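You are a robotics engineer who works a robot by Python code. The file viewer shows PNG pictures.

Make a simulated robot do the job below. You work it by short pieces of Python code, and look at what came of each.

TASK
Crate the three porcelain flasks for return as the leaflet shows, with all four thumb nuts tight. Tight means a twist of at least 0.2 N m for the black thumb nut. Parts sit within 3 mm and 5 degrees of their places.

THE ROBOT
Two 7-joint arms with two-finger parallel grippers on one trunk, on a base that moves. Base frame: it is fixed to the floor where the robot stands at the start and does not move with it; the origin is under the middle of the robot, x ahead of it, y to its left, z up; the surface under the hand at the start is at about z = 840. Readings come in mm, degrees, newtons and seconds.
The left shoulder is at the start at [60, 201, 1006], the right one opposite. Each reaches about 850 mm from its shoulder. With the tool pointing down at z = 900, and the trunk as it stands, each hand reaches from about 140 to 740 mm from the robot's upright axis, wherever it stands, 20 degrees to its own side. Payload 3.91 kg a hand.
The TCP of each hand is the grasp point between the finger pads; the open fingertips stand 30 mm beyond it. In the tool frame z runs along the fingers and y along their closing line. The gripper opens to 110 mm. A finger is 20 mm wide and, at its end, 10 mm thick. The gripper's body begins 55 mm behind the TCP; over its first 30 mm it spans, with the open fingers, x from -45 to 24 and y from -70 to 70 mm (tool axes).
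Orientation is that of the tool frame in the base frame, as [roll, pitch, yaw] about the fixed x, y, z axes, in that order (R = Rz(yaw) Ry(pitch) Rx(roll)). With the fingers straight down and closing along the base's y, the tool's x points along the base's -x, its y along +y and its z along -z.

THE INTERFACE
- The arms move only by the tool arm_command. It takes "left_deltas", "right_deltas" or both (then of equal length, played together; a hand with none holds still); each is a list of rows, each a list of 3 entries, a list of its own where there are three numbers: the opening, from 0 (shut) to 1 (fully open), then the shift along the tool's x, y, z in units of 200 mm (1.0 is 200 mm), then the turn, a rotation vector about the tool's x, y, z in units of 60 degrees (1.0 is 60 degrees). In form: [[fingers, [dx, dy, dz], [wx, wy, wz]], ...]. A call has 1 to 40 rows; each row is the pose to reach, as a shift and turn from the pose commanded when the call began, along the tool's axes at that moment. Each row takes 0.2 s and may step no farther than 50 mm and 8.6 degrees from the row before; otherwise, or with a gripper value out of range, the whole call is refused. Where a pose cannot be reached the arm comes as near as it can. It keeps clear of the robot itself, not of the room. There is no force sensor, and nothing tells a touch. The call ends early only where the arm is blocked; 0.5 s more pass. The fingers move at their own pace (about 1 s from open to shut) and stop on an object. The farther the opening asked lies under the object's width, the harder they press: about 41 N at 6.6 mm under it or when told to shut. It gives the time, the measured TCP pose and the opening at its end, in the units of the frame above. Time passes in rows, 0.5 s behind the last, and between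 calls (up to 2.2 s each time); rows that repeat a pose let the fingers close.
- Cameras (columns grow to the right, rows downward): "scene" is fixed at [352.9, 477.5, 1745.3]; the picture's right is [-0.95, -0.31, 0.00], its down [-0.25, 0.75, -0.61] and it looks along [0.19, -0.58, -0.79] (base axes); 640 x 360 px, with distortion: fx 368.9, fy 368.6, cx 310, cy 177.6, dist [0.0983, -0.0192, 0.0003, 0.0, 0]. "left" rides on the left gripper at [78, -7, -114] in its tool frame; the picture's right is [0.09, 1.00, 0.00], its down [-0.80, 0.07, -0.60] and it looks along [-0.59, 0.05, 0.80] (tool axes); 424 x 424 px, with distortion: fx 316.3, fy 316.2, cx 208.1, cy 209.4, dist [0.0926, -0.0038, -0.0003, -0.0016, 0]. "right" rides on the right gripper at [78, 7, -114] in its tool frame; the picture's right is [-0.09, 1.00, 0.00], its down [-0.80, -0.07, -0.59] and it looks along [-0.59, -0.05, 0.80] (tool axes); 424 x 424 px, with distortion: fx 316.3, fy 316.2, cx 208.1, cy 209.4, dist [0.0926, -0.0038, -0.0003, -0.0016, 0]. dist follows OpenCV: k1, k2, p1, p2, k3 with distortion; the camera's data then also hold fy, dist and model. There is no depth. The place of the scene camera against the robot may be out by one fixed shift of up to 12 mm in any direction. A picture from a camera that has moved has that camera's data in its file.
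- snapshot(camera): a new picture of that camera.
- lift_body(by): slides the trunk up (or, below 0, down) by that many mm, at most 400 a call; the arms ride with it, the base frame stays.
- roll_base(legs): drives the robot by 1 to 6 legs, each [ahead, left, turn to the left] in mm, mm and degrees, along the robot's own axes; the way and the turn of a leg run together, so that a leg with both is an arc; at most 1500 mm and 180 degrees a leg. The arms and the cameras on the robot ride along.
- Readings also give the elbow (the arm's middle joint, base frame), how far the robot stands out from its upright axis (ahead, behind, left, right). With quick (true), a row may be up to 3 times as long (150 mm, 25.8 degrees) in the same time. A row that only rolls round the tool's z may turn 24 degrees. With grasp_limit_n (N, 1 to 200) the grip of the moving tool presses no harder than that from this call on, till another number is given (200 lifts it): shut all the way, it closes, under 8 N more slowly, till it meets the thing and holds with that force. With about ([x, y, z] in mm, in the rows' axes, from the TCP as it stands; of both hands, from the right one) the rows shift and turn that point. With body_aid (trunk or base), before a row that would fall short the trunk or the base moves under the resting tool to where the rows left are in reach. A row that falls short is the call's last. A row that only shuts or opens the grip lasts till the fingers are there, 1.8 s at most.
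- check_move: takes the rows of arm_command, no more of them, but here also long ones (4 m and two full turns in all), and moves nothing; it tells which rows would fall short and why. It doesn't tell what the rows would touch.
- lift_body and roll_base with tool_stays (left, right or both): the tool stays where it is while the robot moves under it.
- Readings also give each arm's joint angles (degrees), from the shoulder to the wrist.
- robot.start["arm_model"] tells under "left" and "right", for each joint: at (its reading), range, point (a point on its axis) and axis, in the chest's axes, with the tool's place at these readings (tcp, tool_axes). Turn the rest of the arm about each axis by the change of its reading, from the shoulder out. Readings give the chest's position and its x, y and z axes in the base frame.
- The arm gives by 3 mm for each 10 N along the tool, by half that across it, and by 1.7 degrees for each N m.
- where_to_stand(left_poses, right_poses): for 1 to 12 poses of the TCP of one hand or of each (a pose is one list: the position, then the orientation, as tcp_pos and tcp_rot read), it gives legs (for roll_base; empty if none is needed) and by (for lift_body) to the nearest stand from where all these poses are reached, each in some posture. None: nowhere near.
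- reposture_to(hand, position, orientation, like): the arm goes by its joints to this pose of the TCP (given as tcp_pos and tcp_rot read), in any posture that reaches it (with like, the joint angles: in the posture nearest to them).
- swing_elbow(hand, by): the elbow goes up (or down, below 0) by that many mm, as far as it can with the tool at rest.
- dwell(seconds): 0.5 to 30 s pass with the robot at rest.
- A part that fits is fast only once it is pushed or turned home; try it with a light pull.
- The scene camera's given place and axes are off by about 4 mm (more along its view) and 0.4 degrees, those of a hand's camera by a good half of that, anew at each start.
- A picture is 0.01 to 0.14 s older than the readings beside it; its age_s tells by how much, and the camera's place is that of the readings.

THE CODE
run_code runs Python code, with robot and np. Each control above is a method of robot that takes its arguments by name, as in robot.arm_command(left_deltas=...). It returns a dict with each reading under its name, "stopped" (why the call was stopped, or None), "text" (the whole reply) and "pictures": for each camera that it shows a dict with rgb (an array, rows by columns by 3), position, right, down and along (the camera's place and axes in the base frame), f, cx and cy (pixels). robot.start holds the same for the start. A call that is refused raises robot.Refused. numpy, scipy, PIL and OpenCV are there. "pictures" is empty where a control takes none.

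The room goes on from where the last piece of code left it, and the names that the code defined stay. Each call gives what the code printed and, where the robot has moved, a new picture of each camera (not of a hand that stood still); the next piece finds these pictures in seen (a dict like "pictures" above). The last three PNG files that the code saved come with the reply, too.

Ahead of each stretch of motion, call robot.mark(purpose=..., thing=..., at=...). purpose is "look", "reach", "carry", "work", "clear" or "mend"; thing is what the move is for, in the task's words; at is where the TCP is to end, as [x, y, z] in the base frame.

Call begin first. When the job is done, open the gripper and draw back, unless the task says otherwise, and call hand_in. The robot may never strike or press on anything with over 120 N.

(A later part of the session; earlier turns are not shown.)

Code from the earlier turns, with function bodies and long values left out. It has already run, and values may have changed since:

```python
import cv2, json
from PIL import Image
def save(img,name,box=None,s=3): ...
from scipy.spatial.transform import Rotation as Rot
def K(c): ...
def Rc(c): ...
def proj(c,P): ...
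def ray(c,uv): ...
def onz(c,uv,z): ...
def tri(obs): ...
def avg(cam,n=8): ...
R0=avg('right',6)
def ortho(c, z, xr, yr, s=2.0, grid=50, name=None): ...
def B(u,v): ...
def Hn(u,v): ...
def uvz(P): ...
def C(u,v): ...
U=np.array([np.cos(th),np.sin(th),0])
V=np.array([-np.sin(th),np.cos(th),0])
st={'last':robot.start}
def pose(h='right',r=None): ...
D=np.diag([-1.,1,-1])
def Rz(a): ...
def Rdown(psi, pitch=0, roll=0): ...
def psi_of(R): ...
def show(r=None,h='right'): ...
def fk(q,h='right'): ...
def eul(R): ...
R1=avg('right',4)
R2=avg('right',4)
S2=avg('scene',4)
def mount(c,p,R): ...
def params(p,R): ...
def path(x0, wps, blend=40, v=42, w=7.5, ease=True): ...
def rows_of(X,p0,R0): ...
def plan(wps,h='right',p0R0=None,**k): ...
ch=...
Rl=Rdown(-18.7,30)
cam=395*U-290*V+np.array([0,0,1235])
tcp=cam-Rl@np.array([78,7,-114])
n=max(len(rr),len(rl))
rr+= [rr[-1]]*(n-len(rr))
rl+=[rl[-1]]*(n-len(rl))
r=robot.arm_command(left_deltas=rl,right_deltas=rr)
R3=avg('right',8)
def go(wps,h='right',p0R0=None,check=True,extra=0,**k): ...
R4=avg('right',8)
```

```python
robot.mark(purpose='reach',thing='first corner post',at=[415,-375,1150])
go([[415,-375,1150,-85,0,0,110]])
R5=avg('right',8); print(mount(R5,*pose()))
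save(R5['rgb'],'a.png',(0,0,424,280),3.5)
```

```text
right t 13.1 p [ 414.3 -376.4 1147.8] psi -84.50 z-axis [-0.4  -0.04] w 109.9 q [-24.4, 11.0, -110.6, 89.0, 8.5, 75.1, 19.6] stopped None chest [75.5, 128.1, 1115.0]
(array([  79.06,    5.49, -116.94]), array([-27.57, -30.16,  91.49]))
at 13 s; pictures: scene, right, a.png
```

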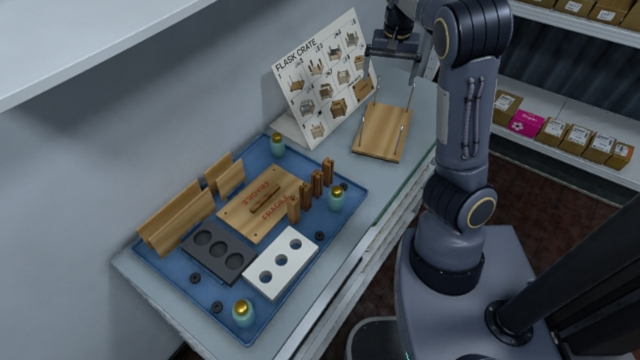

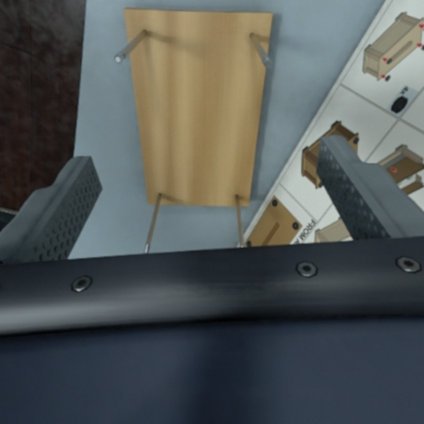

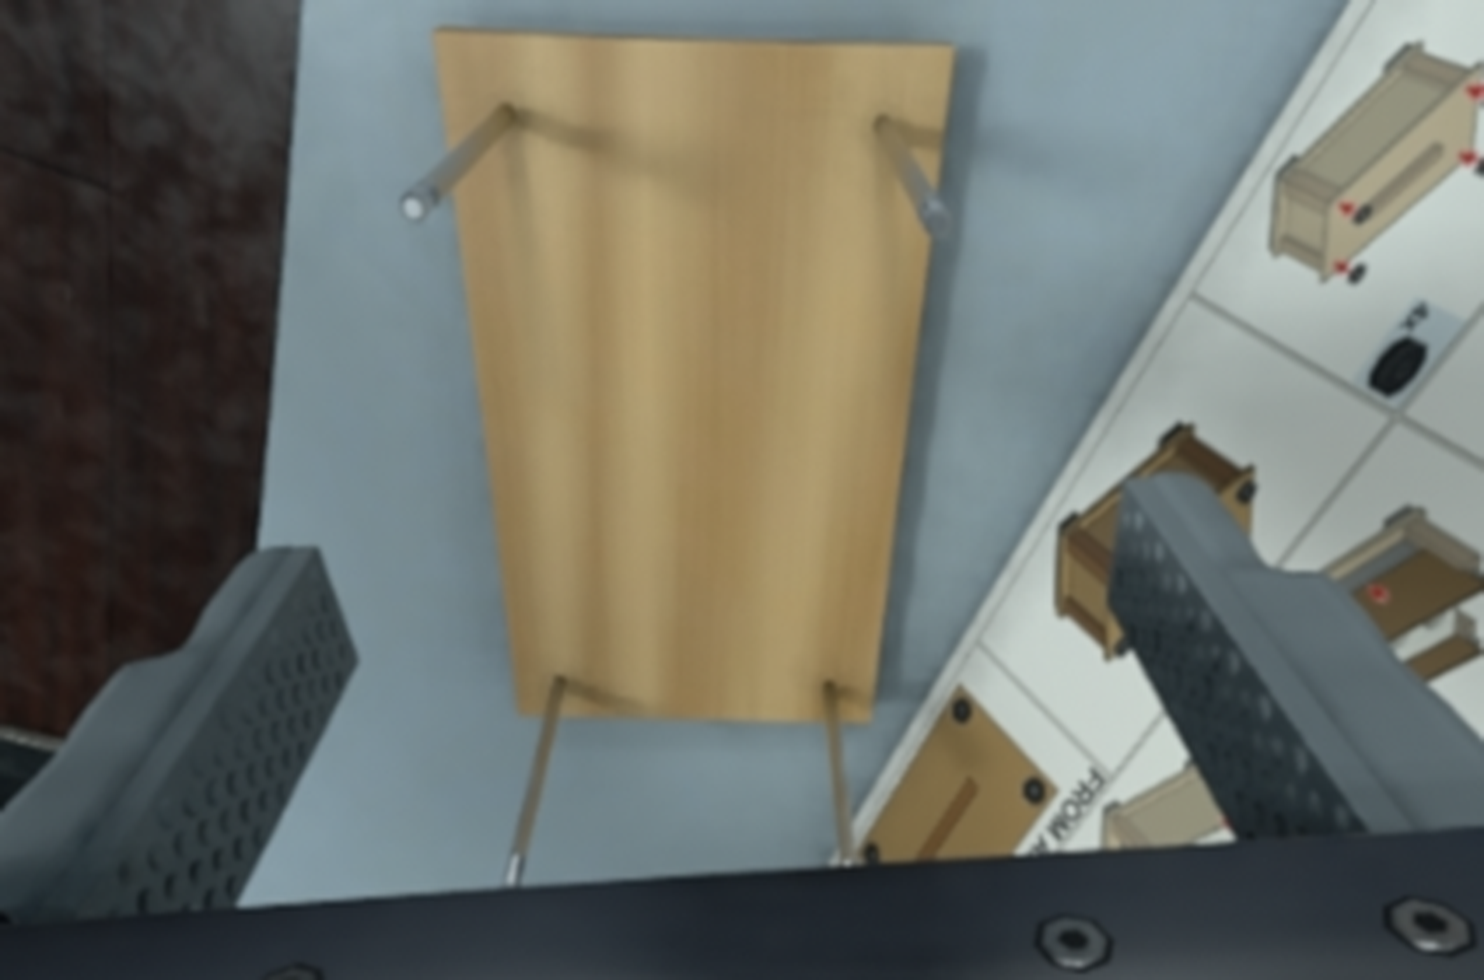

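```python
from scipy.optimize import least_squares
from scipy.ndimage import map_coordinates, gaussian_filter
def gray(c): 
    if 'g' not in c: c['g']=c['rgb'].astype(float)@np.array([.3,.59,.11])
    return c['g']
def blob(c,uv,r=4,sign=-1,it=4):
    g=gray(c); uv=np.array(uv,float)
    for _ in range(it):
        o=np.arange(-r,r+.01,.25); X,Y=np.meshgrid(o,o); m=np.hypot(X,Y)<=r
        v=sign*map_coordinates(g,[uv[1]+Y,uv[0]+X],order=3,mode='nearest')
        ring=(np.hypot(X,Y)>r-.7)&m; bg=np.percentile(v[ring],75); w=np.clip(v-(bg+.3*(v[m].max()-bg)),0,None)*m
        uv=uv+np.array([(w*X).sum(),(w*Y).sum()])/w.sum()
    return uv
def edgepts(c,uv,nrm,half=3.5,ch=None):
    # subpixel edge along the normals; returns offsets and strengths
    im=c['rgb'].astype(float); o=np.arange(-half-1,half+1.01,.125); tn=np.c_[-nrm[:,1],nrm[:,0]]
    prof=0
    for s in (-1,0,1):
        P=uv[:,None,:]+o[None,:,None]*nrm[:,None,:]+s*tn[:,None,:]
        prof=prof+np.stack([map_coordinates(im[...,k],[P[...,1],P[...,0]],order=3,mode='nearest') for k in range(3)],-1)/3
    d=np.gradient(gaussian_filter(prof,(0,4,0),mode='nearest'),.125,axis=1)
    g=np.linalg.norm(d,axis=2) if ch is None else d@np.array(ch,float)
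    g[:,:8]=-1e9; g[:,-8:]=-1e9
    k=np.clip(g.argmax(1),9,len(o)-10); i=np.arange(len(uv)); a,b,e=g[i,k-1],g[i,k],g[i,k+1]
    off=o[k]+.125*np.clip(.5*(a-e)/(a-2*b+e-1e-9),-1,1)
    return off,b
def corner(c,uv,a,b,L=(3,25)):
    uv=np.array(uv,float); lines=[]
    for q in (a,b):
        d=np.array(q,float)-uv; d/=np.linalg.norm(d); n=np.array([-d[1],d[0]]); t=np.arange(*L,1.)
        off,s=edgepts(c,uv+t[:,None]*d,np.tile(n,(len(t),1)),2.0)
        f=least_squares(lambda p:p[0]+p[1]*t-off,[0,0],loss='soft_l1',f_scale=.15).x
        lines.append((uv+f[0]*n,d+f[1]*n))
    s=np.linalg.solve(np.c_[lines[0][1],-lines[1][1]],lines[1][0]-lines[0][0]); return lines[0][0]+s[0]*lines[0][1]
F3=lambda x,y:(424-x/3.6-.5,270-y/3.6-.5)
OBS=[]
def add(c,name,uv,s=.25): OBS.append((c,name,np.array(uv,float),s))
def addb(c,name,uv,r=4): 
    b=blob(c,uv,r); add(c,name,b,.2)
    if np.linalg.norm(b-uv)>1: print('moved',name,b-uv)
def addc(c,name,p,a,b,F=Hn):
    q=corner(c,F(*p),F(*a),F(*b)); add(c,name,q,.25)
    if np.linalg.norm(q-F(*p))>1: print('moved',name,q-F(*p))
addc(R0,'cFL',(575,608),(486,119),(0,643)); add(R0,'tNL',Hn(296,350),.6); addb(R0,'nut1',Hn(980,537),5); addb(R0,'p1',Hn(1011,817),4.5); addc(R0,'lBL',(694,829),(300,755),(690,875))
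addc(R1,'cFL',(600,485),(534,66),(30,520)); add(R1,'tNL',Hn(414,222),.6); addb(R1,'nut1',Hn(936,422)); addb(R1,'nut2',Hn(1372,419)); addb(R1,'p1',Hn(956,638),3.5); addb(R1,'p2',Hn(1086,663),3.5); addb(R1,'hNR',Hn(1009,635)); addb(R1,'hFR',Hn(928,807)); addc(R1,'lBL',(700,692),(350,617),(675,870)); addb(R1,'d1',Hn(92,594),6); addb(R1,'d2',Hn(50,691),6)
addb(R2,'nut2',Hn(720,96),5); addb(R2,'p1',Hn(44,54),6); addb(R2,'p2',Hn(245,185),5); addb(R2,'hNR',Hn(307,254),5); addb(R2,'hFR',Hn(209,480))
addb(R3,'d1',F3(1027,860),6.5); addb(R3,'d0',F3(1294,847),6.5); addb(R3,'d2',F3(1011,703),6.5); addc(R3,'lBR',(1417,906),(800,935),(1330,330),F3); add(R3,'tFR',F3(1128,712),.8)
addc(R4,'cFR',(424,495),(289,8),(1066,453)); addc(R4,'cFL',(1066,453),(424,495),(1125,0)); add(R4,'cNR',Hn(289,8),.6); add(R4,'tNR',Hn(231,167),.6); add(R4,'tNL',Hn(1190,89),.4); add(R4,'tFR',Hn(380,620),.8); addc(R4,'lBR',(137,461),(600,572),(0,765)); addc(R4,'lBL',(1094,692),(600,572),(1098,845)); addb(R4,'d0',Hn(225,525),6); addb(R4,'d1',Hn(460,582),6); addb(R4,'d2',Hn(431,691),6)
addc(R5,'cFL',(955,45),(435,30),(872,722)); addc(R5,'cFR',(872,722),(955,45),(519,715)); addc(R5,'cNR',(519,715),(435,30),(872,722)); add(R5,'tNL',Hn(413,207),.4); addb(R5,'d1',Hn(961,711),5); addb(R5,'d2',Hn(1034,791),5)
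def fix(c,m):
    c2=dict(c); M=Rc(c); c2['position']=c['position']+M.T@m[:3]
    M2=Rot.from_rotvec(np.radians(m[3:6])).as_matrix().T@M
    c2['right'],c2['down'],c2['along']=M2; return c2
def bundle(OBS,pn=None):
    names=sorted({o[1] for o in OBS}); names=[n for n in names if sum(o[1]==n for o in OBS)>1]; O=[o for o in OBS if o[1] in names]
    cams=[]; 
    for o in O:
        if not any(o[0] is c for c in cams): cams.append(o[0])
    ci=[[o[0] is c for c in cams].index(True) for o in O]
    P0=np.array([tri([(o[0],o[2]) for o in O if o[1]==n])[0] for n in names])
    nc=len(cams) if pn else 0
    def f(x):
        m=x[:6]; e=x[6:6+6*nc].reshape(-1,6); P=x[6+6*nc:].reshape(-1,3); cs=[fix(c,m+(e[i] if pn else 0)) for i,c in enumerate(cams)]
        res=[(proj(cs[k],P[names.index(o[1])])[0]-o[2])/o[3] for o,k in zip(O,ci)]
        return np.r_[np.ravel(res),m[:3]/2,m[3:]/.25,(e/np.repeat(pn,3)).ravel() if pn else []]
    s=least_squares(f,np.r_[np.zeros(6+6*nc),P0.ravel()],loss='soft_l1',f_scale=2)
    cov=np.linalg.inv(s.jac.T@s.jac); res=s.fun[:2*len(O)].reshape(-1,2)*np.array([o[3] for o in O])[:,None]
    return s.x[:6],np.sqrt(np.diag(cov))[:6],dict(zip(names,s.x[6+6*nc:].reshape(-1,3))),[(k,o[1],r_) for o,k,r_ in zip(O,ci,res)],s.x[6:6+6*nc].reshape(-1,6),s.cost
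m,sd,PT,res,e,cost=bundle(OBS); print(m,sd,cost)
for k,v in PT.items(): print(k,v)
print([(a,b,list(np.round(c,1))) for a,b,c in res])
m2,sd,PT2,res,e,cost=bundle(OBS,(1,.1)); print(m2,sd,cost); print(e)
```

```text
moved cFL [0.38 1.11]
moved cFL [0.73 1.19]
moved cFR [-0.07  1.12]
[ 0.87 -0.15  1.77  0.11  0.07 -0.04] [0.44 0.72 0.41 0.09 0.05 0.03] 45.133575677354806
cFL [ 478.59 -335.31  864.67]
cFR [ 475.98 -584.14  864.82]
cNR [ 320.53 -581.83  866.15]
d0 [ 480.14 -662.47  867.8 ]
d1 [ 515.77 -580.38  860.75]
d2 [ 539.64 -588.78  905.49]
hFR [ 692.34 -185.63  849.17]
hNR [ 582.88 -147.15  848.91]
lBL [ 604.19 -306.11  847.06]
lBR [ 457.63 -693.47  852.54]
nut1 [ 471.76 -185.11  842.77]
nut2 [485.22  -3.87 855.68]
p1 [ 519.88 -191.23  946.06]
p2 [ 537.13 -139.09  946.65]
tFR [ 452.69 -561.08  999.44]
tNL [ 343.21 -353.68  993.25]
[(0, 'cFL', [np.float64(0.2), np.float64(0.8)]), (0, 'tNL', [np.float64(-0.4), np.float64(2.1)]), (0, 'nut1', [np.float64(-0.1), np.float64(0.0)]), (0, 'p1', [np.float64(-0.2), np.float64(0.5)]), (0, 'lBL', [np.float64(0.7), np.float64(1.0)]), (1, 'cFL', [np.float64(0.2), np.float64(-0.7)]), (1, 'tNL', [np.float64(0.1), np.float64(-0.2)]), (1, 'nut1', [np.float64(0.2), np.float64(-0.1)]), (1, 'nut2', [np.float64(0.0), np.float64(-0.0)]), (1, 'p1', [np.float64(0.1), np.float64(-0.3)]), (1, 'p2', [np.float64(0.1), np.float64(-0.1)]), (1, 'hNR', [np.float64(0.0), np.float64(-0.1)]), (1, 'hFR', [np.float64(0.0), np.float64(-0.1)]), (1, 'lBL', [np.float64(-0.4), np.float64(-0.2)]), (1, 'd1', [np.float64(0.1), np.float64(0.3)]), (1, 'd2', [np.float64(-0.0), np.float64(0.3)]), (2, 'nut2', [np.float64(-0.0), np.float64(0.0)]), (2, 'p1', [np.float64(0.1), np.float64(-0.1)]), (2, 'p2', [np.float64(-0.1), np.float64(0.1)]), (2, 'hNR', [np.float64(-0.0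), np.float64(0.0)]), (2, 'hFR', [np.float64(-0.1), np.float64(0.1)]), (3, 'd1', [np.float64(0.3), np.float64(-0.3)]), (3, 'd0', [np.float64(0.2), np.float64(0.1)]), (3, 'd2', [np.float64(0.3), np.float64(-0.2)]), (3, 'lBR', [np.float64(0.2), np.float64(0.1)]), (3, 'tFR', [np.float64(0.3), np.float64(0.1)]), (4, 'cFR', [np.float64(0.0), np.float64(-0.1)]), (4, 'cFL', [np.float64(-0.2), np.float64(0.0)]), (4, 'cNR', [np.float64(0.0), np.float64(-0.0)]), (4, 'tNL', [np.float64(0.0), np.float64(-1.0)]), (4, 'tFR', [np.float64(-0.2), np.float64(-0.3)]), (4, 'lBR', [np.float64(-0.1), np.float64(-0.2)]), (4, 'lBL', [np.float64(-0.2), np.float64(-0.3)]), (4, 'd0', [np.float64(-0.2), np.float64(-0.3)]), (4, 'd1', [np.float64(-0.4), np.float64(0.1)]), (4, 'd2', [np.float64(-0.4), np.float64(0.1)]), (5, 'cFL', [np.float64(-0.1), np.float64(0.1)]), (5, 'cFR', [np.float64(0.1), np.float64(0.1)]), (5, 'cNR', [np.float64(0.0), np.float64(0.0)]), (5, 'tNL', [np.float64(0.4), np.float64(-0.1)]), (5, 'd1', [np.float64(-0.2), np.float64(0.1)]), (5, 'd2', [np.float64(-0.2), np.float64(-0.0)])]
[ 1.48 -0.25 -0.03 -0.02 -0.   -0.05] [1.02 1.42 1.44 0.15 0.14 0.13] 9.541383167331265
[[-0.05  0.91  0.37 -0.04  0.09 -0.05]
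 [ 0.67 -0.26 -0.01  0.01  0.   -0.04]
 [ 0.01 -0.12 -0.47  0.02 -0.   -0.01]
 [ 0.03  0.02  0.05 -0.    0.   -0.  ]
 [-0.4  -0.25 -0.53 -0.   -0.04  0.04]
 [ 0.11 -0.29  0.58  0.   -0.05  0.04]]
at 13 s; pictures: none, as the robot has not moved
```

```python
LOG=[]
MN=np.mean([mount(R0,*pose('right',robot.start))[1],[-27.69,-29.96,91.61],[-27.53,-30.07,91.61],[-27.6,-30.14,91.46],[-27.61,-30.05,91.46],[-27.57,-30.16,91.49]],0)
RM=Rot.from_rotvec(np.radians(MN)).as_matrix(); PM=np.array([78,7,-114.5]); print(MN,RM.T)
def campose(c):
    R=Rc(c).T@RM.T; return c['position']-R@PM,R
def look(n=4):
    c=avg('right',n); c['w']=st['last']['right_gripper_width']; c['tcp']=pose(); c['cmd']=st.get('cmd'); c['q']=st['last']['right_joint angles']; LOG.append(c)
    print('cam-derived',params(*campose(c)),'read',params(*c['tcp'])); return c
for c in (R2,R3,R4,R5): print(params(*campose(c)))
robot.mark(purpose='reach',thing='first corner post',at=[520,-191.5,1000])
go([[505,-215,1090,-103,0,0,70],[520,-191.5,1000,-107,0,0,52]],p0R0=campose(R5))
R6=look(6)
save(R6['rgb'],'a.png',(0,0,424,280),3.5)
```

```text
[-27.56 -30.08  91.51] [[-0.09  1.   -0.  ]
 [-0.8  -0.07 -0.59]
 [-0.59 -0.05  0.8 ]]
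[ 503.32    2.61 1214.7    20.35    0.      0.08]
[ 394.84 -449.59 1177.98  -18.87   30.06    0.06]
[ 377.24 -456.27 1160.4     0.06    0.22   -0.07]
[ 412.63 -375.61 1150.33  -84.51    0.06   -0.44]
right t 16.0 p [ 523.5 -190.6 1002.1] psi -107.40 z-axis [0.32 0.01] w 51.9 q [-24.3, 40.3, -91.1, 111.7, 38.7, 54.5, 48.6] stopped None chest [76.8, 129.2, 1115.0]
cam-derived [ 522.02 -190.47 1001.91 -107.42   -0.13    0.15] read [ 523.5 -190.6 1002.1 -107.4   -0.1    0.3]
at 16 s; pictures: scene, right, a.png
```

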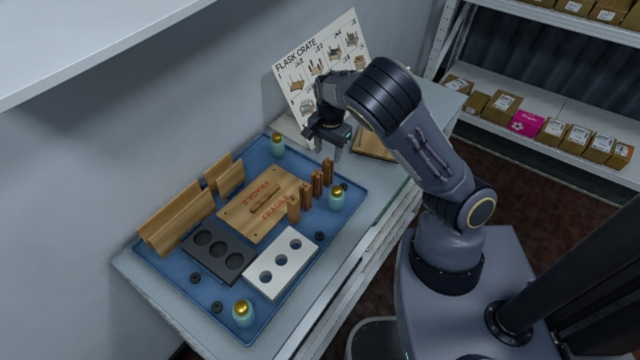

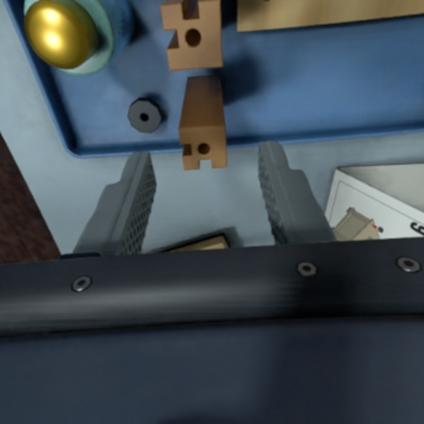

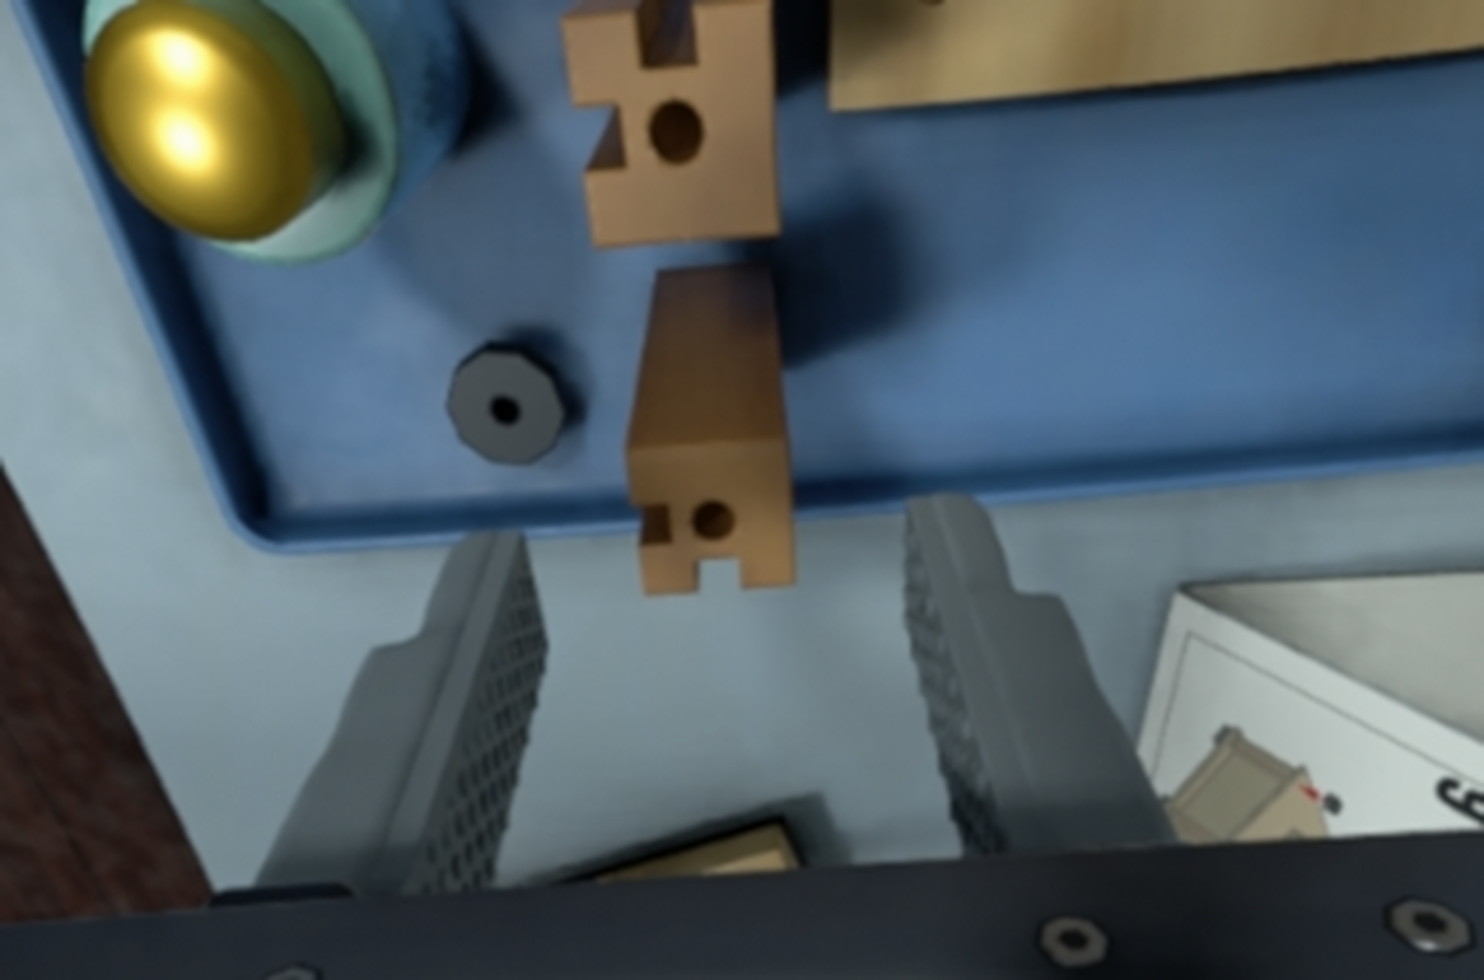

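```python
addb(R6,'p1',Hn(713,521),9); addb(R6,'p2',Hn(676,131),12); addb(R6,'nut1',Hn(505,409),7); add(R6,'lBL',Hn(1178,589),.7)
for pn in (None,(.7,.05)):
    m,sd,PT,res,e,cost=bundle(OBS,pn); print(m,sd,cost); print(e)
    print({k:list(np.round(v,1)) for k,v in PT.items()}.__repr__().replace('np.float64',''))
    print(' '.join('%d%s(%.1f,%.1f)'%(a,b,*c) for a,b,c in res))
TC=dict(R6); TC['position']=PM.copy(); TC['right'],TC['down'],TC['along']=RM.T
def inplane(c,uv,ax,val):
    d=ray(c,uv); t=(val-c['position'][ax])/d[:,ax]; return c['position']+d*t[:,None]
for mm in (np.zeros(6),m):
    T=fix(TC,mm); print(T['position'])
    print(onz(T,[Hn(318,548),Hn(358,660),Hn(1128,478),Hn(1108,600),Hn(523,533),Hn(549,645),Hn(906,500),Hn(906,615)],30))
save(R6['rgb'],'a.png',(120,120,300,210),8); save(R5['rgb'],'b.png',(50,120,130,210),12); save(R5['rgb'],'c.png',(290,110,370,200),12)
```

```text
[ 0.89 -0.72  1.61  0.03  0.05 -0.04] [0.3  0.5  0.36 0.07 0.04 0.03] 60.35318832566108
[]
{'cFL': [(478.5), (-335.3), (864.6)], 'cFR': [(475.9), (-584.3), (864.8)], 'cNR': [(320.4), (-581.8), (866.3)], 'd0': [(480.3), (-662.9), (867.3)], 'd1': [(515.7), (-580.4), (860.9)], 'd2': [(539.6), (-588.9), (905.5)], 'hFR': [(692.4), (-185.8), (849.3)], 'hNR': [(582.9), (-147.3), (848.9)], 'lBL': [(608.8), (-306.1), (841.1)], 'lBR': [(457.8), (-693.9), (852.0)], 'nut1': [(467.0), (-187.2), (853.1)], 'nut2': [(485.3), (-4.0), (855.6)], 'p1': [(519.7), (-191.3), (946.4)], 'p2': [(537.0), (-139.1), (946.7)], 'tFR': [(452.8), (-561.4), (998.9)], 'tNL': [(343.0), (-353.6), (992.9)]}
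0cFL(0.3,0.8) 0tNL(-0.1,2.2) 0nut1(-0.1,0.5) 0p1(-0.2,0.7) 0lBL(1.2,0.6) 1cFL(0.3,-0.7) 1tNL(0.3,-0.3) 1nut1(-0.1,-0.5) 1nut2(0.0,-0.0) 1p1(0.2,-0.3) 1p2(0.2,-0.2) 1hNR(0.0,-0.1) 1hFR(0.1,-0.2) 1lBL(0.1,-0.1) 1d1(0.2,0.3) 1d2(0.1,0.3) 2nut2(-0.0,0.0) 2p1(-0.1,-0.2) 2p2(0.0,0.1) 2hNR(-0.1,0.1) 2hFR(-0.1,0.1) 3d1(0.3,-0.2) 3d0(0.2,0.1) 3d2(0.3,-0.2) 3lBR(0.2,0.1) 3tFR(0.3,0.1) 4cFR(0.0,-0.1) 4cFL(-0.1,-0.0) 4cNR(0.0,-0.0) 4tNL(0.1,-1.0) 4tFR(-0.2,-0.3) 4lBR(-0.1,-0.2) 4lBL(-1.3,-0.1) 4d0(-0.2,-0.2) 4d1(-0.4,0.1) 4d2(-0.4,0.1) 5cFL(-0.1,0.2) 5cFR(0.1,0.1) 5cNR(0.0,0.0) 5tNL(0.4,0.1) 5d1(-0.2,0.2) 5d2(-0.2,0.0) 6p1(-0.0,-0.2) 6p2(0.0,0.1) 6nut1(-0.1,-0.1) 6lBL(-1.3,0.5)
[ 1.34  0.1   0.18 -0.04 -0.03 -0.01] [0.61 1.13 1.18 0.13 0.09 0.09] 15.802595982675548
[[ 0.33  0.99  0.26 -0.02  0.05 -0.01]
 [ 0.62 -0.27 -0.11  0.01  0.02 -0.03]
 [-0.12  0.03 -0.41  0.01 -0.01 -0.  ]
 [-0.09 -0.03  0.08 -0.   -0.   -0.  ]
 [-0.76 -0.29 -0.46  0.   -0.05  0.02]
 [ 0.77 -0.42  0.45  0.01  0.    0.02]
 [-0.58  0.15  0.2  -0.01 -0.01  0.  ]]
{'cFL': [(479.8), (-335.6), (864.7)], 'cFR': [(477.0), (-586.6), (863.3)], 'cNR': [(320.2), (-584.0), (864.7)], 'd0': [(484.0), (-668.7), (860.7)], 'd1': [(517.0), (-582.3), (859.6)], 'd2': [(541.2), (-590.9), (904.4)], 'hFR': [(691.6), (-185.7), (852.8)], 'hNR': [(582.6), (-147.2), (852.1)], 'lBL': [(608.6), (-306.0), (844.0)], 'lBR': [(460.9), (-700.5), (845.0)], 'nut1': [(467.1), (-186.9), (856.9)], 'nut2': [(485.3), (-4.0), (858.1)], 'p1': [(519.4), (-191.0), (949.5)], 'p2': [(536.7), (-139.0), (949.5)], 'tFR': [(455.5), (-564.4), (995.6)], 'tNL': [(343.6), (-353.7), (992.9)]}
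0cFL(-0.1,-0.1) 0tNL(-0.3,0.4) 0nut1(0.0,0.0) 0p1(-0.1,0.0) 0lBL(0.9,0.0) 1cFL(0.0,-0.5) 1tNL(0.1,0.0) 1nut1(-0.0,-0.1) 1nut2(-0.0,0.1) 1p1(0.2,-0.0) 1p2(-0.0,-0.0) 1hNR(-0.0,0.0) 1hFR(0.0,-0.0) 1lBL(-0.2,0.1) 1d1(0.1,0.1) 1d2(-0.0,0.1) 2nut2(0.0,-0.0) 2p1(-0.0,-0.0) 2p2(0.0,0.0) 2hNR(0.0,-0.0) 2hFR(-0.0,0.0) 3d1(-0.0,-0.0) 3d0(0.0,0.0) 3d2(-0.0,-0.0) 3lBR(-0.0,-0.0) 3tFR(0.1,0.0) 4cFR(0.1,-0.1) 4cFL(0.1,0.3) 4cNR(-0.1,0.1) 4tNL(0.0,-0.3) 4tFR(-0.1,-0.1) 4lBR(0.0,0.0) 4lBL(-0.2,-0.0) 4d0(-0.0,-0.1) 4d1(-0.0,0.0) 4d2(-0.0,0.0) 5cFL(0.1,0.1) 5cFR(0.1,0.1) 5cNR(-0.0,-0.0) 5tNL(0.2,-0.1) 5d1(-0.1,-0.0) 5d2(-0.0,-0.1) 6p1(-0.0,-0.0) 6p2(-0.0,0.0) 6nut1(0.0,0.0) 6lBL(-0.3,0.5)
[  78.     7.  -114.5]
[[  9.86 -57.76  30.  ]
 [ -9.02 -57.68  30.  ]
 [ 10.5   55.73  30.  ]
 [ -8.49  55.35  30.  ]
 [  9.92 -28.5   30.  ]
 [ -8.78 -28.34  30.  ]
 [ 10.23  25.71  30.  ]
 [ -8.27  25.88  30.  ]]
[  77.69    8.32 -114.41]
[[  9.47 -56.54  30.  ]
 [ -9.43 -56.47  30.  ]
 [ 10.12  56.93  30.  ]
 [ -8.87  56.55  30.  ]
 [  9.53 -27.27  30.  ]
 [ -9.18 -27.12  30.  ]
 [  9.84  26.92  30.  ]
 [ -8.66  27.1   30.  ]]
at 16 s; pictures: a.png, b.png, c.png
```

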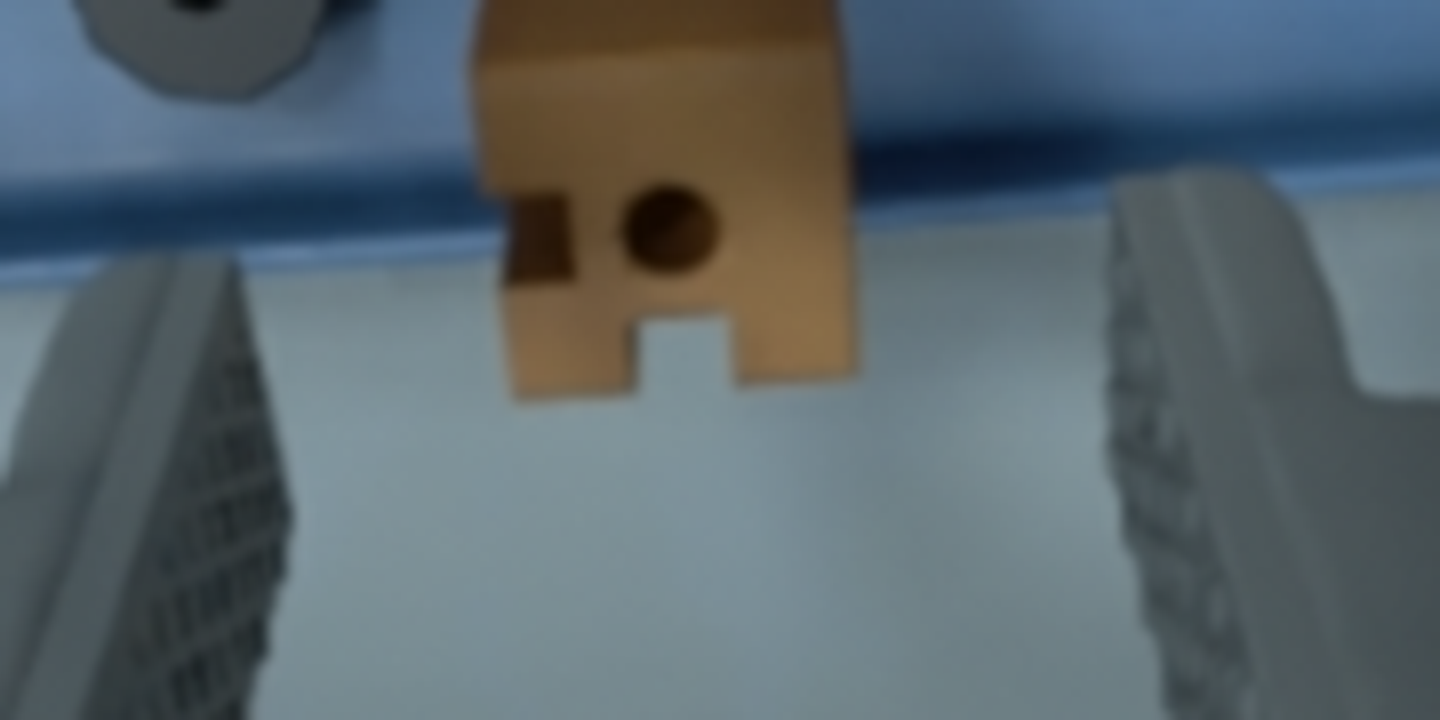

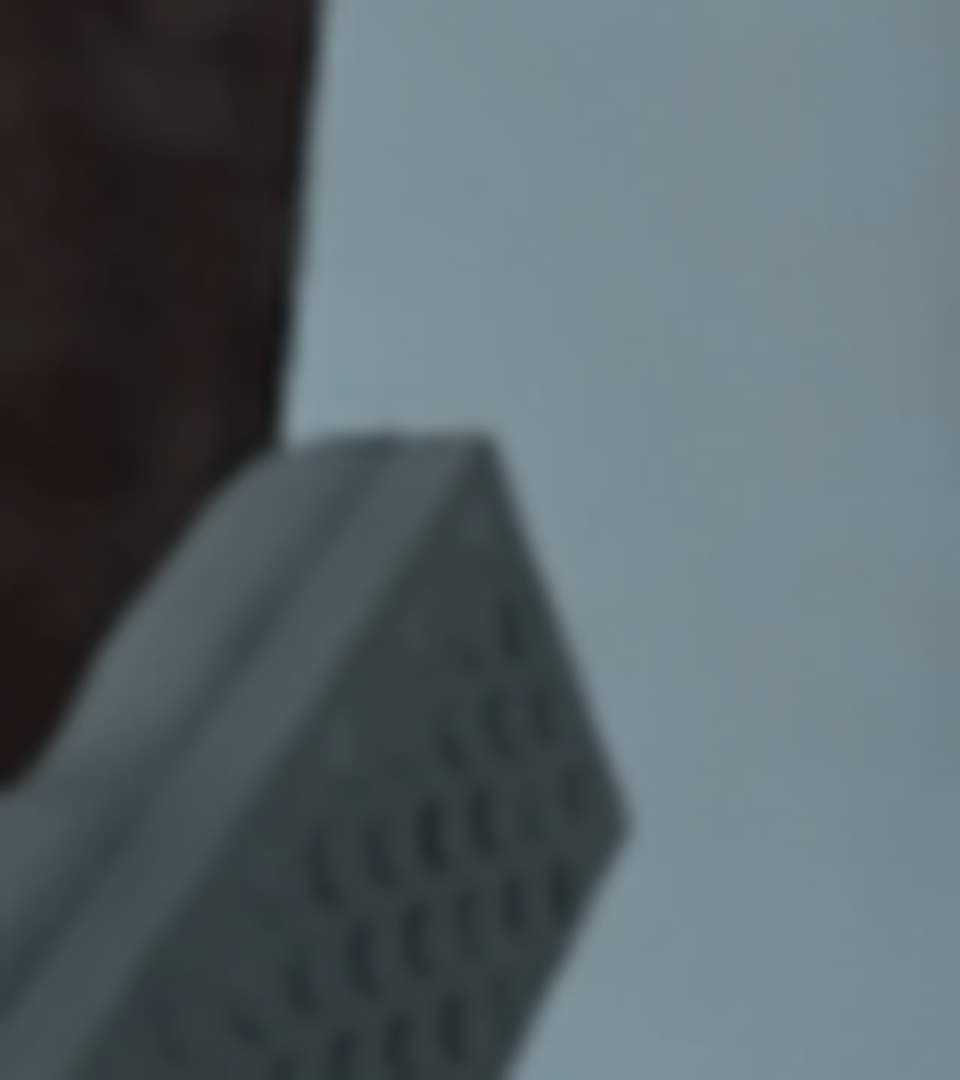

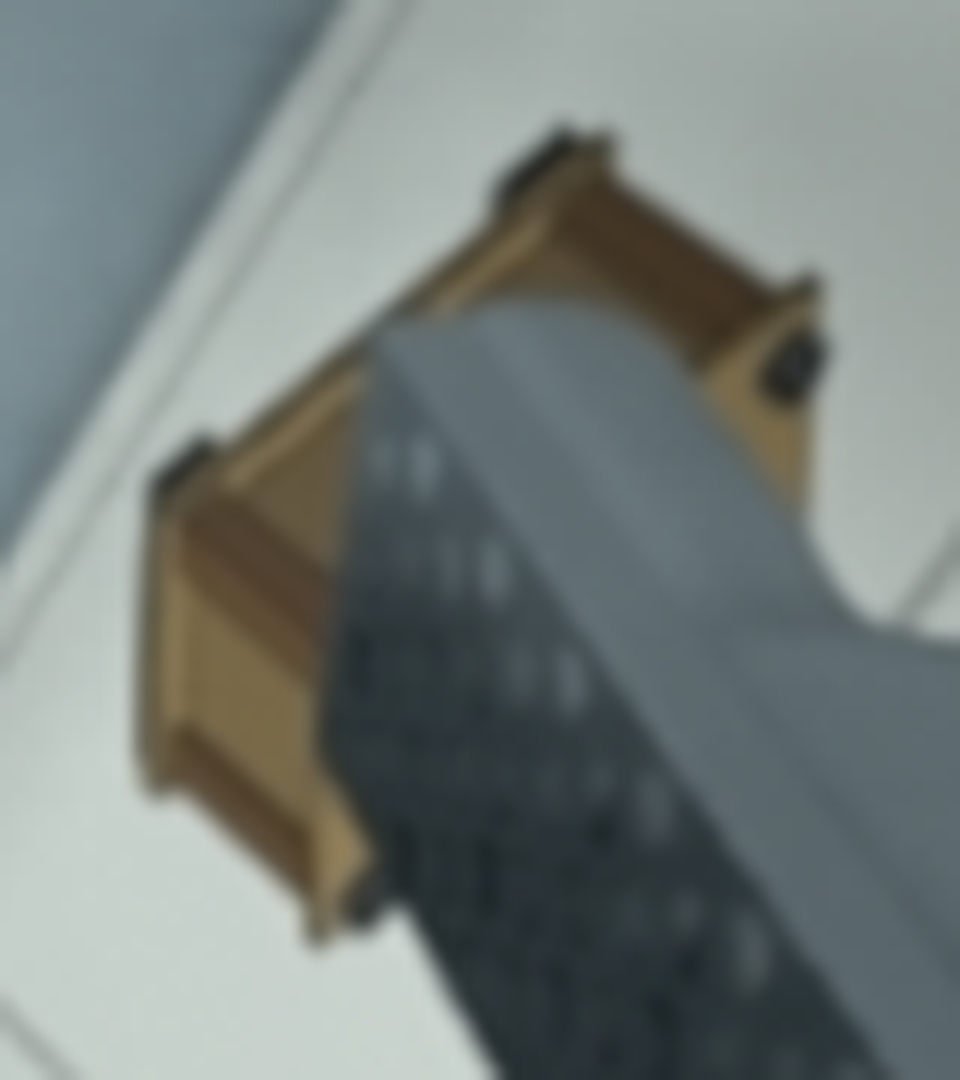

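```python
import itertools
MOUNT=np.array([1.3,0.0,0.6,-0.02,0.0,-0.02])
for c in (R0,R1,R2,R3,R4,R5): c['w']=110.
def boxpts(x,y,z): return np.array(list(itertools.product(x,y,z)),float)
def hullmask(mask,uv):
    cv2.fillConvexPoly(mask,cv2.convexHull(np.round(np.clip(uv,-2000,2000)).astype(np.int32)),1)
def gmask(c,grow=3):
    m=np.zeros((424,424),np.uint8); T=fix(TC,MOUNT); w=c['w']/2
    cv2.fillPoly(m,[np.int32([[0,262],[200,249],[424,235],[424,424],[0,424]])],1)
    for s in (-1,1):
        hullmask(m,proj(T,boxpts((-10,10.5),(s*w,s*(w+12)),(30,-55))))
        hullmask(m,proj(T,boxpts((-10,10.5),(s*w,s*(w+19)),(8,-55))))
    return cv2.dilate(m,np.ones((2*grow+1,)*2,np.uint8))
def seg(a,b,n=12,t0=.12,t1=.88):
    t=np.linspace(t0,t1,n)[:,None]; return np.array(a,float)*(1-t)+np.array(b,float)*t
def circ(cn,r,a0=0,a1=360,n=20):
    a=np.radians(np.linspace(a0,a1,n,endpoint=(a1-a0)<360)); return np.c_[cn[0]+r*np.cos(a),cn[1]+r*np.sin(a),np.full(n,cn[2])]
def rz(a):
    a=np.radians(a); c_,s_=np.cos(a),np.sin(a); return np.array([[c_,-s_,0],[s_,c_,0],[0,0,1.]])
def place(P,x,y,z,yaw): return np.array(P,float)@rz(yaw).T+np.array([x,y,z])
class Fit:
    def __init__(s): s.p={}; s.sig={}; s.E=[]; s.Pt=[]; s.cams=[]; s.par('m',MOUNT,0)
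    def par(s,n,v,sig): s.p[n]=np.atleast_1d(np.array(v,float)).copy(); s.sig[n]=np.broadcast_to(np.array(sig,float),s.p[n].shape).copy()
    def view(s,c,ps=.7,rs=.05):
        for i,d in enumerate(s.cams):
            if d is c: return i
        s.cams.append(c); i=len(s.cams)-1; s.par('e%d'%i,np.zeros(6),[ps]*3+[rs]*3); return i
    def edge(s,c,fn,ch=None,occ=None,sig=.3,tag='',thr=2.5,grow=3):
        s.E.append(dict(i=s.view(c),fn=fn,ch=ch,occ=occ,sig=sig,tag=tag,thr=thr,grow=grow))
    def point(s,c,fn,uv,sig=.2): s.Pt.append((s.view(c),fn,np.array(uv,float),sig))
    def cam(s,i,p=None): p=p or s.p; return fix(s.cams[i],p['m']+p['e%d'%i])
    def search(s,half):
        gm={}
        for e in s.E:
            c=s.cams[e['i']]; cc=s.cam(e['i']); uv=proj(cc,e['fn'](s.p,cc)); t=np.gradient(uv,axis=0); t/=np.linalg.norm(t,axis=1,keepdims=True)+1e-12; n=np.c_[-t[:,1],t[:,0]]
            key=(e['i'],e['grow'])
            if key not in gm: gm[key]=gmask(c,e['grow']) if 'w' in c else np.zeros(c['rgb'].shape[:2],np.uint8)
            m=gm[key]
            if e['occ']:
                o=np.zeros_like(m)
                for b in e['occ'](s.p): hullmask(o,proj(cc,b))
                m=m|cv2.dilate(o,np.ones((7,7),np.uint8))
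            Hh,W=m.shape; ok=(uv[:,0]>3)&(uv[:,0]<W-4)&(uv[:,1]>3)&(uv[:,1]<Hh-4); k=np.where(ok)[0]
            k=k[m[uv[k,1].round().astype(int),uv[k,0].round().astype(int)]==0]
            if len(k):
                off,g=edgepts(c,uv[k],n[k],half,e['ch']); good=(g>e['thr'])&(abs(off)<half-.15); k=k[good]; off=off[good]
            else: off=np.zeros(0)
            e['k']=k; e['n']=n[k]; e['q']=uv[k]+off[:,None]*n[k]
    def solve(s,halves=(3,2,1.5)):
        keys=[(n,j) for n in s.p for j in range(len(s.p[n])) if s.sig[n][j]>0]
        if not hasattr(s,'p0'): s.p0={}
        for n in s.p: s.p0.setdefault(n,s.p[n].copy())
        x0=np.array([s.p0[n][j] for n,j in keys]); sg=np.array([s.sig[n][j] for n,j in keys])
        def un(x):
            p={n:v.copy() for n,v in s.p.items()}
            for (n,j),v in zip(keys,x): p[n][j]=v
            return p
        def f(x,raw=False):
            p=un(x); cs=[s.cam(i,p) for i in range(len(s.cams))]; r=[]
            for e in s.E:
                if len(e['k']):
                    d=((proj(cs[e['i']],e['fn'](p,cs[e['i']])[e['k']])-e['q'])*e['n']).sum(1); e['r']=d
                    d=d/e['sig']; r.append(np.sign(d)*np.sqrt(np.log1p(d*d/2)*2)*min(1,np.sqrt(5/len(d))))
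            for i,fn,uv,sig in s.Pt: r.append((proj(cs[i],fn(p))[0]-uv)/sig)
            return np.r_[np.concatenate(r),(x-x0)/sg]
        for h in halves:
            s.search(h); x=np.array([s.p[n][j] for n,j in keys])
            sol=least_squares(f,x,x_scale='jac',max_nfev=25); f(sol.x); s.p=un(sol.x)
        sd=np.sqrt(np.diag(np.linalg.inv(sol.jac.T@sol.jac))); s.sd={n:np.zeros(len(v)) for n,v in s.p.items()}
        for (n,j),v in zip(keys,sd): s.sd[n][j]=v
        return s
    def report(s,names=None,edges=False):
        for n in names or s.p:
            if s.sig[n].any(): print(n,s.p[n],'+-',s.sd[n])
        if edges: print(' '.join('%d%s[%d]%.2f'%(e['i'],e['tag'],len(e['k']),np.median(e['r'])) for e in s.E if len(e['k'])))
    def draw(s,c,name,box=(0,0,424,270),k=3.5,gain=1):
        i=s.view(c); cc=s.cam(i); im=np.array(Image.fromarray(np.clip(c['rgb']*float(gain),0,255).astype(np.uint8)).crop(box).resize((int((box[2]-box[0])*k),int((box[3]-box[1])*k)),Image.LANCZOS))
        tf=lambda uv:np.round(((np.clip(uv,-999,999)+.5-box[:2])*k-.5)).astype(int)
        for e in s.E:
            if e['i']==i:
                uv=proj(cc,e['fn'](s.p,cc))
                for j,q in enumerate(tf(uv)): cv2.circle(im,tuple(int(a) for a in q),1,(0,255,0) if j in e.get('k',[]) else (255,0,255),-1)
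        for j,fn,uv,sig in s.Pt:
            if j==i: cv2.drawMarker(im,tuple(int(a) for a in tf(proj(cc,fn(s.p)))[0]),(255,0,0),0,9)
        Image.fromarray(im).save(name)
# models
SG={'NL':(-1,1),'FL':(1,1),'FR':(1,-1),'NR':(-1,-1)}
def cr(p,P): return place(P,*p['crate'])           # crate frame: z=0 on the board
def board_edge(k):
    o=['NL','FL','FR','NR','NL']; a,b=SG[o[k]],SG[o[k+1]]
    return lambda p,c:cr(p,seg([a[0]*p['bd'][0]/2,a[1]*p['bd'][1]/2,0],[b[0]*p['bd'][0]/2,b[1]*p['bd'][1]/2,0],30,.03,.97))
def rodpt(p,n,z): return cr(p,[SG[n][0]*p['rs'][0]/2,SG[n][1]*p['rs'][1]/2,z])
def rod_edge(n,side,z0,z1,ri,N=12):
    def fn(p,c):
        a=rodpt(p,n,z0); d=a-c['position']; o=np.array([-d[1],d[0],0]); o*=side*p['rod'][ri]/2/np.linalg.norm(o)
        return seg(a+o,rodpt(p,n,z1)+o,N,0,1)
    return fn
def post_outline(p,sx,sy):
    a,g,d=p['post'][0]/2,p['post'][1]/2,p['post'][2]
    P=np.array([[-a,-a],[a,-a],[a,-g],[a-d,-g],[a-d,g],[a,g],[a,a],[g,a],[g,a-d],[-g,a-d],[-g,a],[-a,a],[-a,-a]])
    return np.c_[P*[sx,sy],np.zeros(13)]
def add_post(F,c,tf,sx,sy,ks=range(12),tag='p',occ=None,grow=3):
    for k in ks:
        F.edge(c,(lambda k:lambda p,cc:tf(p,seg(*post_outline(p,sx,sy)[k:k+2],8 if k in(0,11) else 3,*((.15,.85) if k in(0,11) else (.35,.65)))))(k),tag='%s.%d'%(tag,k),occ=occ,grow=grow)
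PS={1:(-1,-1),2:(-1,1),3:(1,1),4:(1,-1)}
F=Fit(); F.par('m',MOUNT,[1.5]*3+[.2]*3)
F.par('crate',[399,-459,864.5,-.8],[5,5,5,2]); F.par('bd',[157,250],5); F.par('rs',[114,208],5); F.par('rod',[129,5,6],[5,1,1])
F.par('post',[26,7,7,104],[2,2,2,5]); F.par('ptop',[948.5],5)
for i,v in {1:(519.4,-191,-17),2:(536.7,-139,-17),3:(553.5,-86.5,-17),4:(570.5,-34.5,-17)}.items(): F.par('P%d'%i,v,[5,5,5])
ptf=lambda i:(lambda p,P:place(P,p['P%d'%i][0],p['P%d'%i][1],p['ptop'][0],p['P%d'%i][2]))
addb(R2,'p3',Hn(418,294),5); addb(R2,'p4',Hn(569,389),4.5)
for c,n,uv,sg in OBS:
    if n[0]=='p': F.point(c,(lambda i:lambda p:ptf(i)(p,[0,0,0]))(int(n[1])),uv,sg)
    elif n in('tNL','tNR','tFR'): F.point(c,(lambda n:lambda p:rodpt(p,n[1:],p['rod'][0]))(n),uv,sg*1.5)
    elif n[0]=='c': F.point(c,(lambda n:lambda p:cr(p,[SG[n][0]*p['bd'][0]/2,SG[n][1]*p['bd'][1]/2,0]))(n[1:]),uv,1.5)
    elif n in PT:
        if n not in F.p: F.par(n,PT[n],30)
        F.point(c,(lambda n:lambda p:p[n])(n),uv,sg*(3 if n=='lBL' else 1))
for c,ks in ((R0,(0,1,3)),(R1,(0,1,3)),(R4,(0,1,2,3)),(R5,(0,1,2,3))):
    for k in ks: F.edge(c,board_edge(k),tag='b%d'%k)
for c,ns in ((R0,('NL','FL')),(R1,('NL','FL')),(R4,SG),(R5,SG),(R3,('FR',))):
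    for n in ns:
        for sd_ in (-1,1): F.edge(c,rod_edge(n,sd_,40,105,1),tag=n,sig=.4)
add_post(F,R6,ptf(1),*PS[1],tag='p1'); add_post(F,R6,ptf(2),*PS[2],tag='p2')
for i in (2,3,4): add_post(F,R2,ptf(i),*PS[i],tag='p%d'%i)
F.edge(R6,lambda p,c:ptf(1)(p,seg([-13,p['post'][0]/2,-p['post'][3]],[13,p['post'][0]/2,-p['post'][3]],8)),tag='bot')
for s_ in (-1,1): F.edge(R6,(lambda s_:lambda p,c:ptf(1)(p,seg([s_*p['post'][0]/2,p['post'][0]/2,0],[s_*p['post'][0]/2,p['post'][0]/2,-100],10)))(s_),tag='side')
import time; t=time.time(); F.solve((3,2,1.5)); print(time.time()-t); F.report(edges=True)
F.draw(R6,'a.png',(120,0,300,180),6); F.draw(R4,'b.png',(40,0,360,200),4.5); F.draw(R5,'c.png',(90,0,300,260),5)
```

```text
138.30377650260925
m [ 1.28 -0.6   0.53 -0.13 -0.   -0.05] +- [0.46 0.82 0.93 0.07 0.07 0.08]
crate [ 399.66 -459.57  866.41   -0.77] +- [0.55 0.58 1.57 0.1 ]
bd [155.22 249.33] +- [0.48 0.73]
rs [115.6  209.49] +- [0.35 0.62]
rod [127.31   5.59   6.  ] +- [0.81 0.07 1.  ]
post [ 26.1    7.03   5.94 105.99] +- [0.09 0.06 0.05 0.8 ]
ptop [948.37] +- [1.28]
P1 [ 520.15 -191.24  -17.91] +- [0.5  0.48 0.24]
P2 [ 537.12 -138.94  -17.86] +- [0.53 0.51 0.22]
P3 [554.27 -86.75 -17.99] +- [0.58 0.56 0.59]
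P4 [571.14 -34.67 -18.59] +- [0.64 0.63 0.59]
e0 [ 0.08  0.93  0.36 -0.01  0.02  0.04] +- [0.45 0.43 0.43 0.04 0.04 0.04]
nut1 [ 467.41 -186.97  855.87] +- [0.49 0.48 1.41]
lBL [ 608.48 -306.13  844.27] +- [1.55 0.87 2.36]
e1 [ 0.36 -0.31 -0.35  0.01  0.   -0.01] +- [0.47 0.45 0.42 0.04 0.04 0.04]
nut2 [485.77  -3.94 857.16] +- [0.69 0.69 1.63]
hNR [ 583.35 -147.18  850.97] +- [0.75 0.6  1.62]
hFR [ 692.69 -185.66  851.74] +- [1.04 0.71 1.7 ]
d1 [ 515.83 -580.56  862.47] +- [0.93 1.   1.79]
d2 [ 539.8  -589.16  906.89] +- [0.98 1.02 1.65]
e2 [-0.16  0.07 -0.29  0.01  0.   -0.02] +- [0.59 0.57 0.56 0.05 0.05 0.05]
e3 [ 0.29 -0.12  0.13 -0.    0.01  0.01] +- [0.51 0.56 0.63 0.05 0.05 0.05]
d0 [ 483.48 -666.79  862.91] +- [1.57 2.09 3.21]
lBR [ 460.66 -698.37  847.31] +- [1.62 2.64 3.82]
e4 [-0.41 -0.43 -0.43 -0.02 -0.02 -0.  ] +- [0.52 0.47 0.44 0.04 0.04 0.04]
e5 [ 0.01 -0.12  0.68  0.01  0.01 -0.  ] +- [0.55 0.5  0.46 0.04 0.04 0.04]
e6 [-0.17 -0.14 -0.12  0.   -0.02 -0.01] +- [0.6  0.58 0.5  0.05 0.05 0.05]
0b0[23]0.08 0b1[12]0.09 0b3[13]-0.04 1b0[30]0.02 1b1[29]-0.06 1b3[22]0.02 4b0[26]0.05 4b1[28]-0.22 4b2[30]0.03 5b0[30]-0.16 5b1[29]0.00 5b2[30]-0.07 5b3[30]0.08 0NL[12]-0.22 0NL[12]0.20 0FL[12]0.04 0FL[12]-0.11 1NL[12]0.02 1NL[12]0.25 1FL[12]0.05 1FL[11]-0.26 4NL[12]-0.04 4NL[12]0.08 4FL[12]-0.03 4FL[11]-0.17 4FR[12]-0.02 4FR[12]0.03 4NR[10]0.02 4NR[12]0.04 5NL[12]0.04 5NL[12]0.04 5FL[12]0.13 5FL[11]0.17 5FR[11]0.06 5FR[9]-0.40 5NR[12]0.07 5NR[12]-0.07 3FR[12]0.04 3FR[12]-0.12 6p1.0[8]-0.10 6p1.1[3]0.13 6p1.2[3]0.02 6p1.3[3]-0.05 6p1.4[3]0.09 6p1.5[3]0.05 6p1.6[3]-0.18 6p1.7[3]-0.50 6p1.8[3]-0.10 6p1.9[3]0.03 6p1.10[3]-0.22 6p1.11[8]-0.22 6p2.0[8]-0.03 6p2.1[3]0.13 6p2.2[3]-0.14 6p2.3[3]-0.11 6p2.4[3]-0.05 6p2.5[3]-0.18 6p2.6[3]-0.62 6p2.7[3]-0.51 6p2.8[3]-0.17 6p2.9[3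]-0.20 6p2.11[8]-0.42 2p2.0[8]0.02 2p2.1[3]0.09 2p2.2[3]-0.04 2p2.3[3]0.06 2p2.4[3]0.03 2p2.5[3]-0.15 2p2.6[2]0.89 2p2.7[3]0.15 2p2.8[3]-0.00 2p2.9[3]0.16 2p2.10[1]1.22 2p2.11[8]-0.08 2p3.0[8]0.15 2p3.1[3]-0.27 2p3.2[3]-0.81 2p3.3[3]-0.23 2p3.4[3]-0.40 2p3.5[3]-0.19 2p3.6[3]0.23 2p3.7[3]-0.24 2p3.8[3]-0.07 2p3.9[3]-0.05 2p3.11[8]-0.16 2p4.0[8]0.15 2p4.1[3]-1.27 2p4.2[3]0.71 2p4.3[3]0.17 2p4.4[3]0.20 2p4.5[3]0.23 2p4.6[3]0.54 2p4.7[3]0.18 2p4.8[3]0.03 2p4.9[3]0.20 2p4.10[3]-0.07 2p4.11[8]0.16 6bot[8]0.01 6side[10]-0.27 6side[10]-0.07
at 16 s; pictures: a.png, b.png, c.png
```

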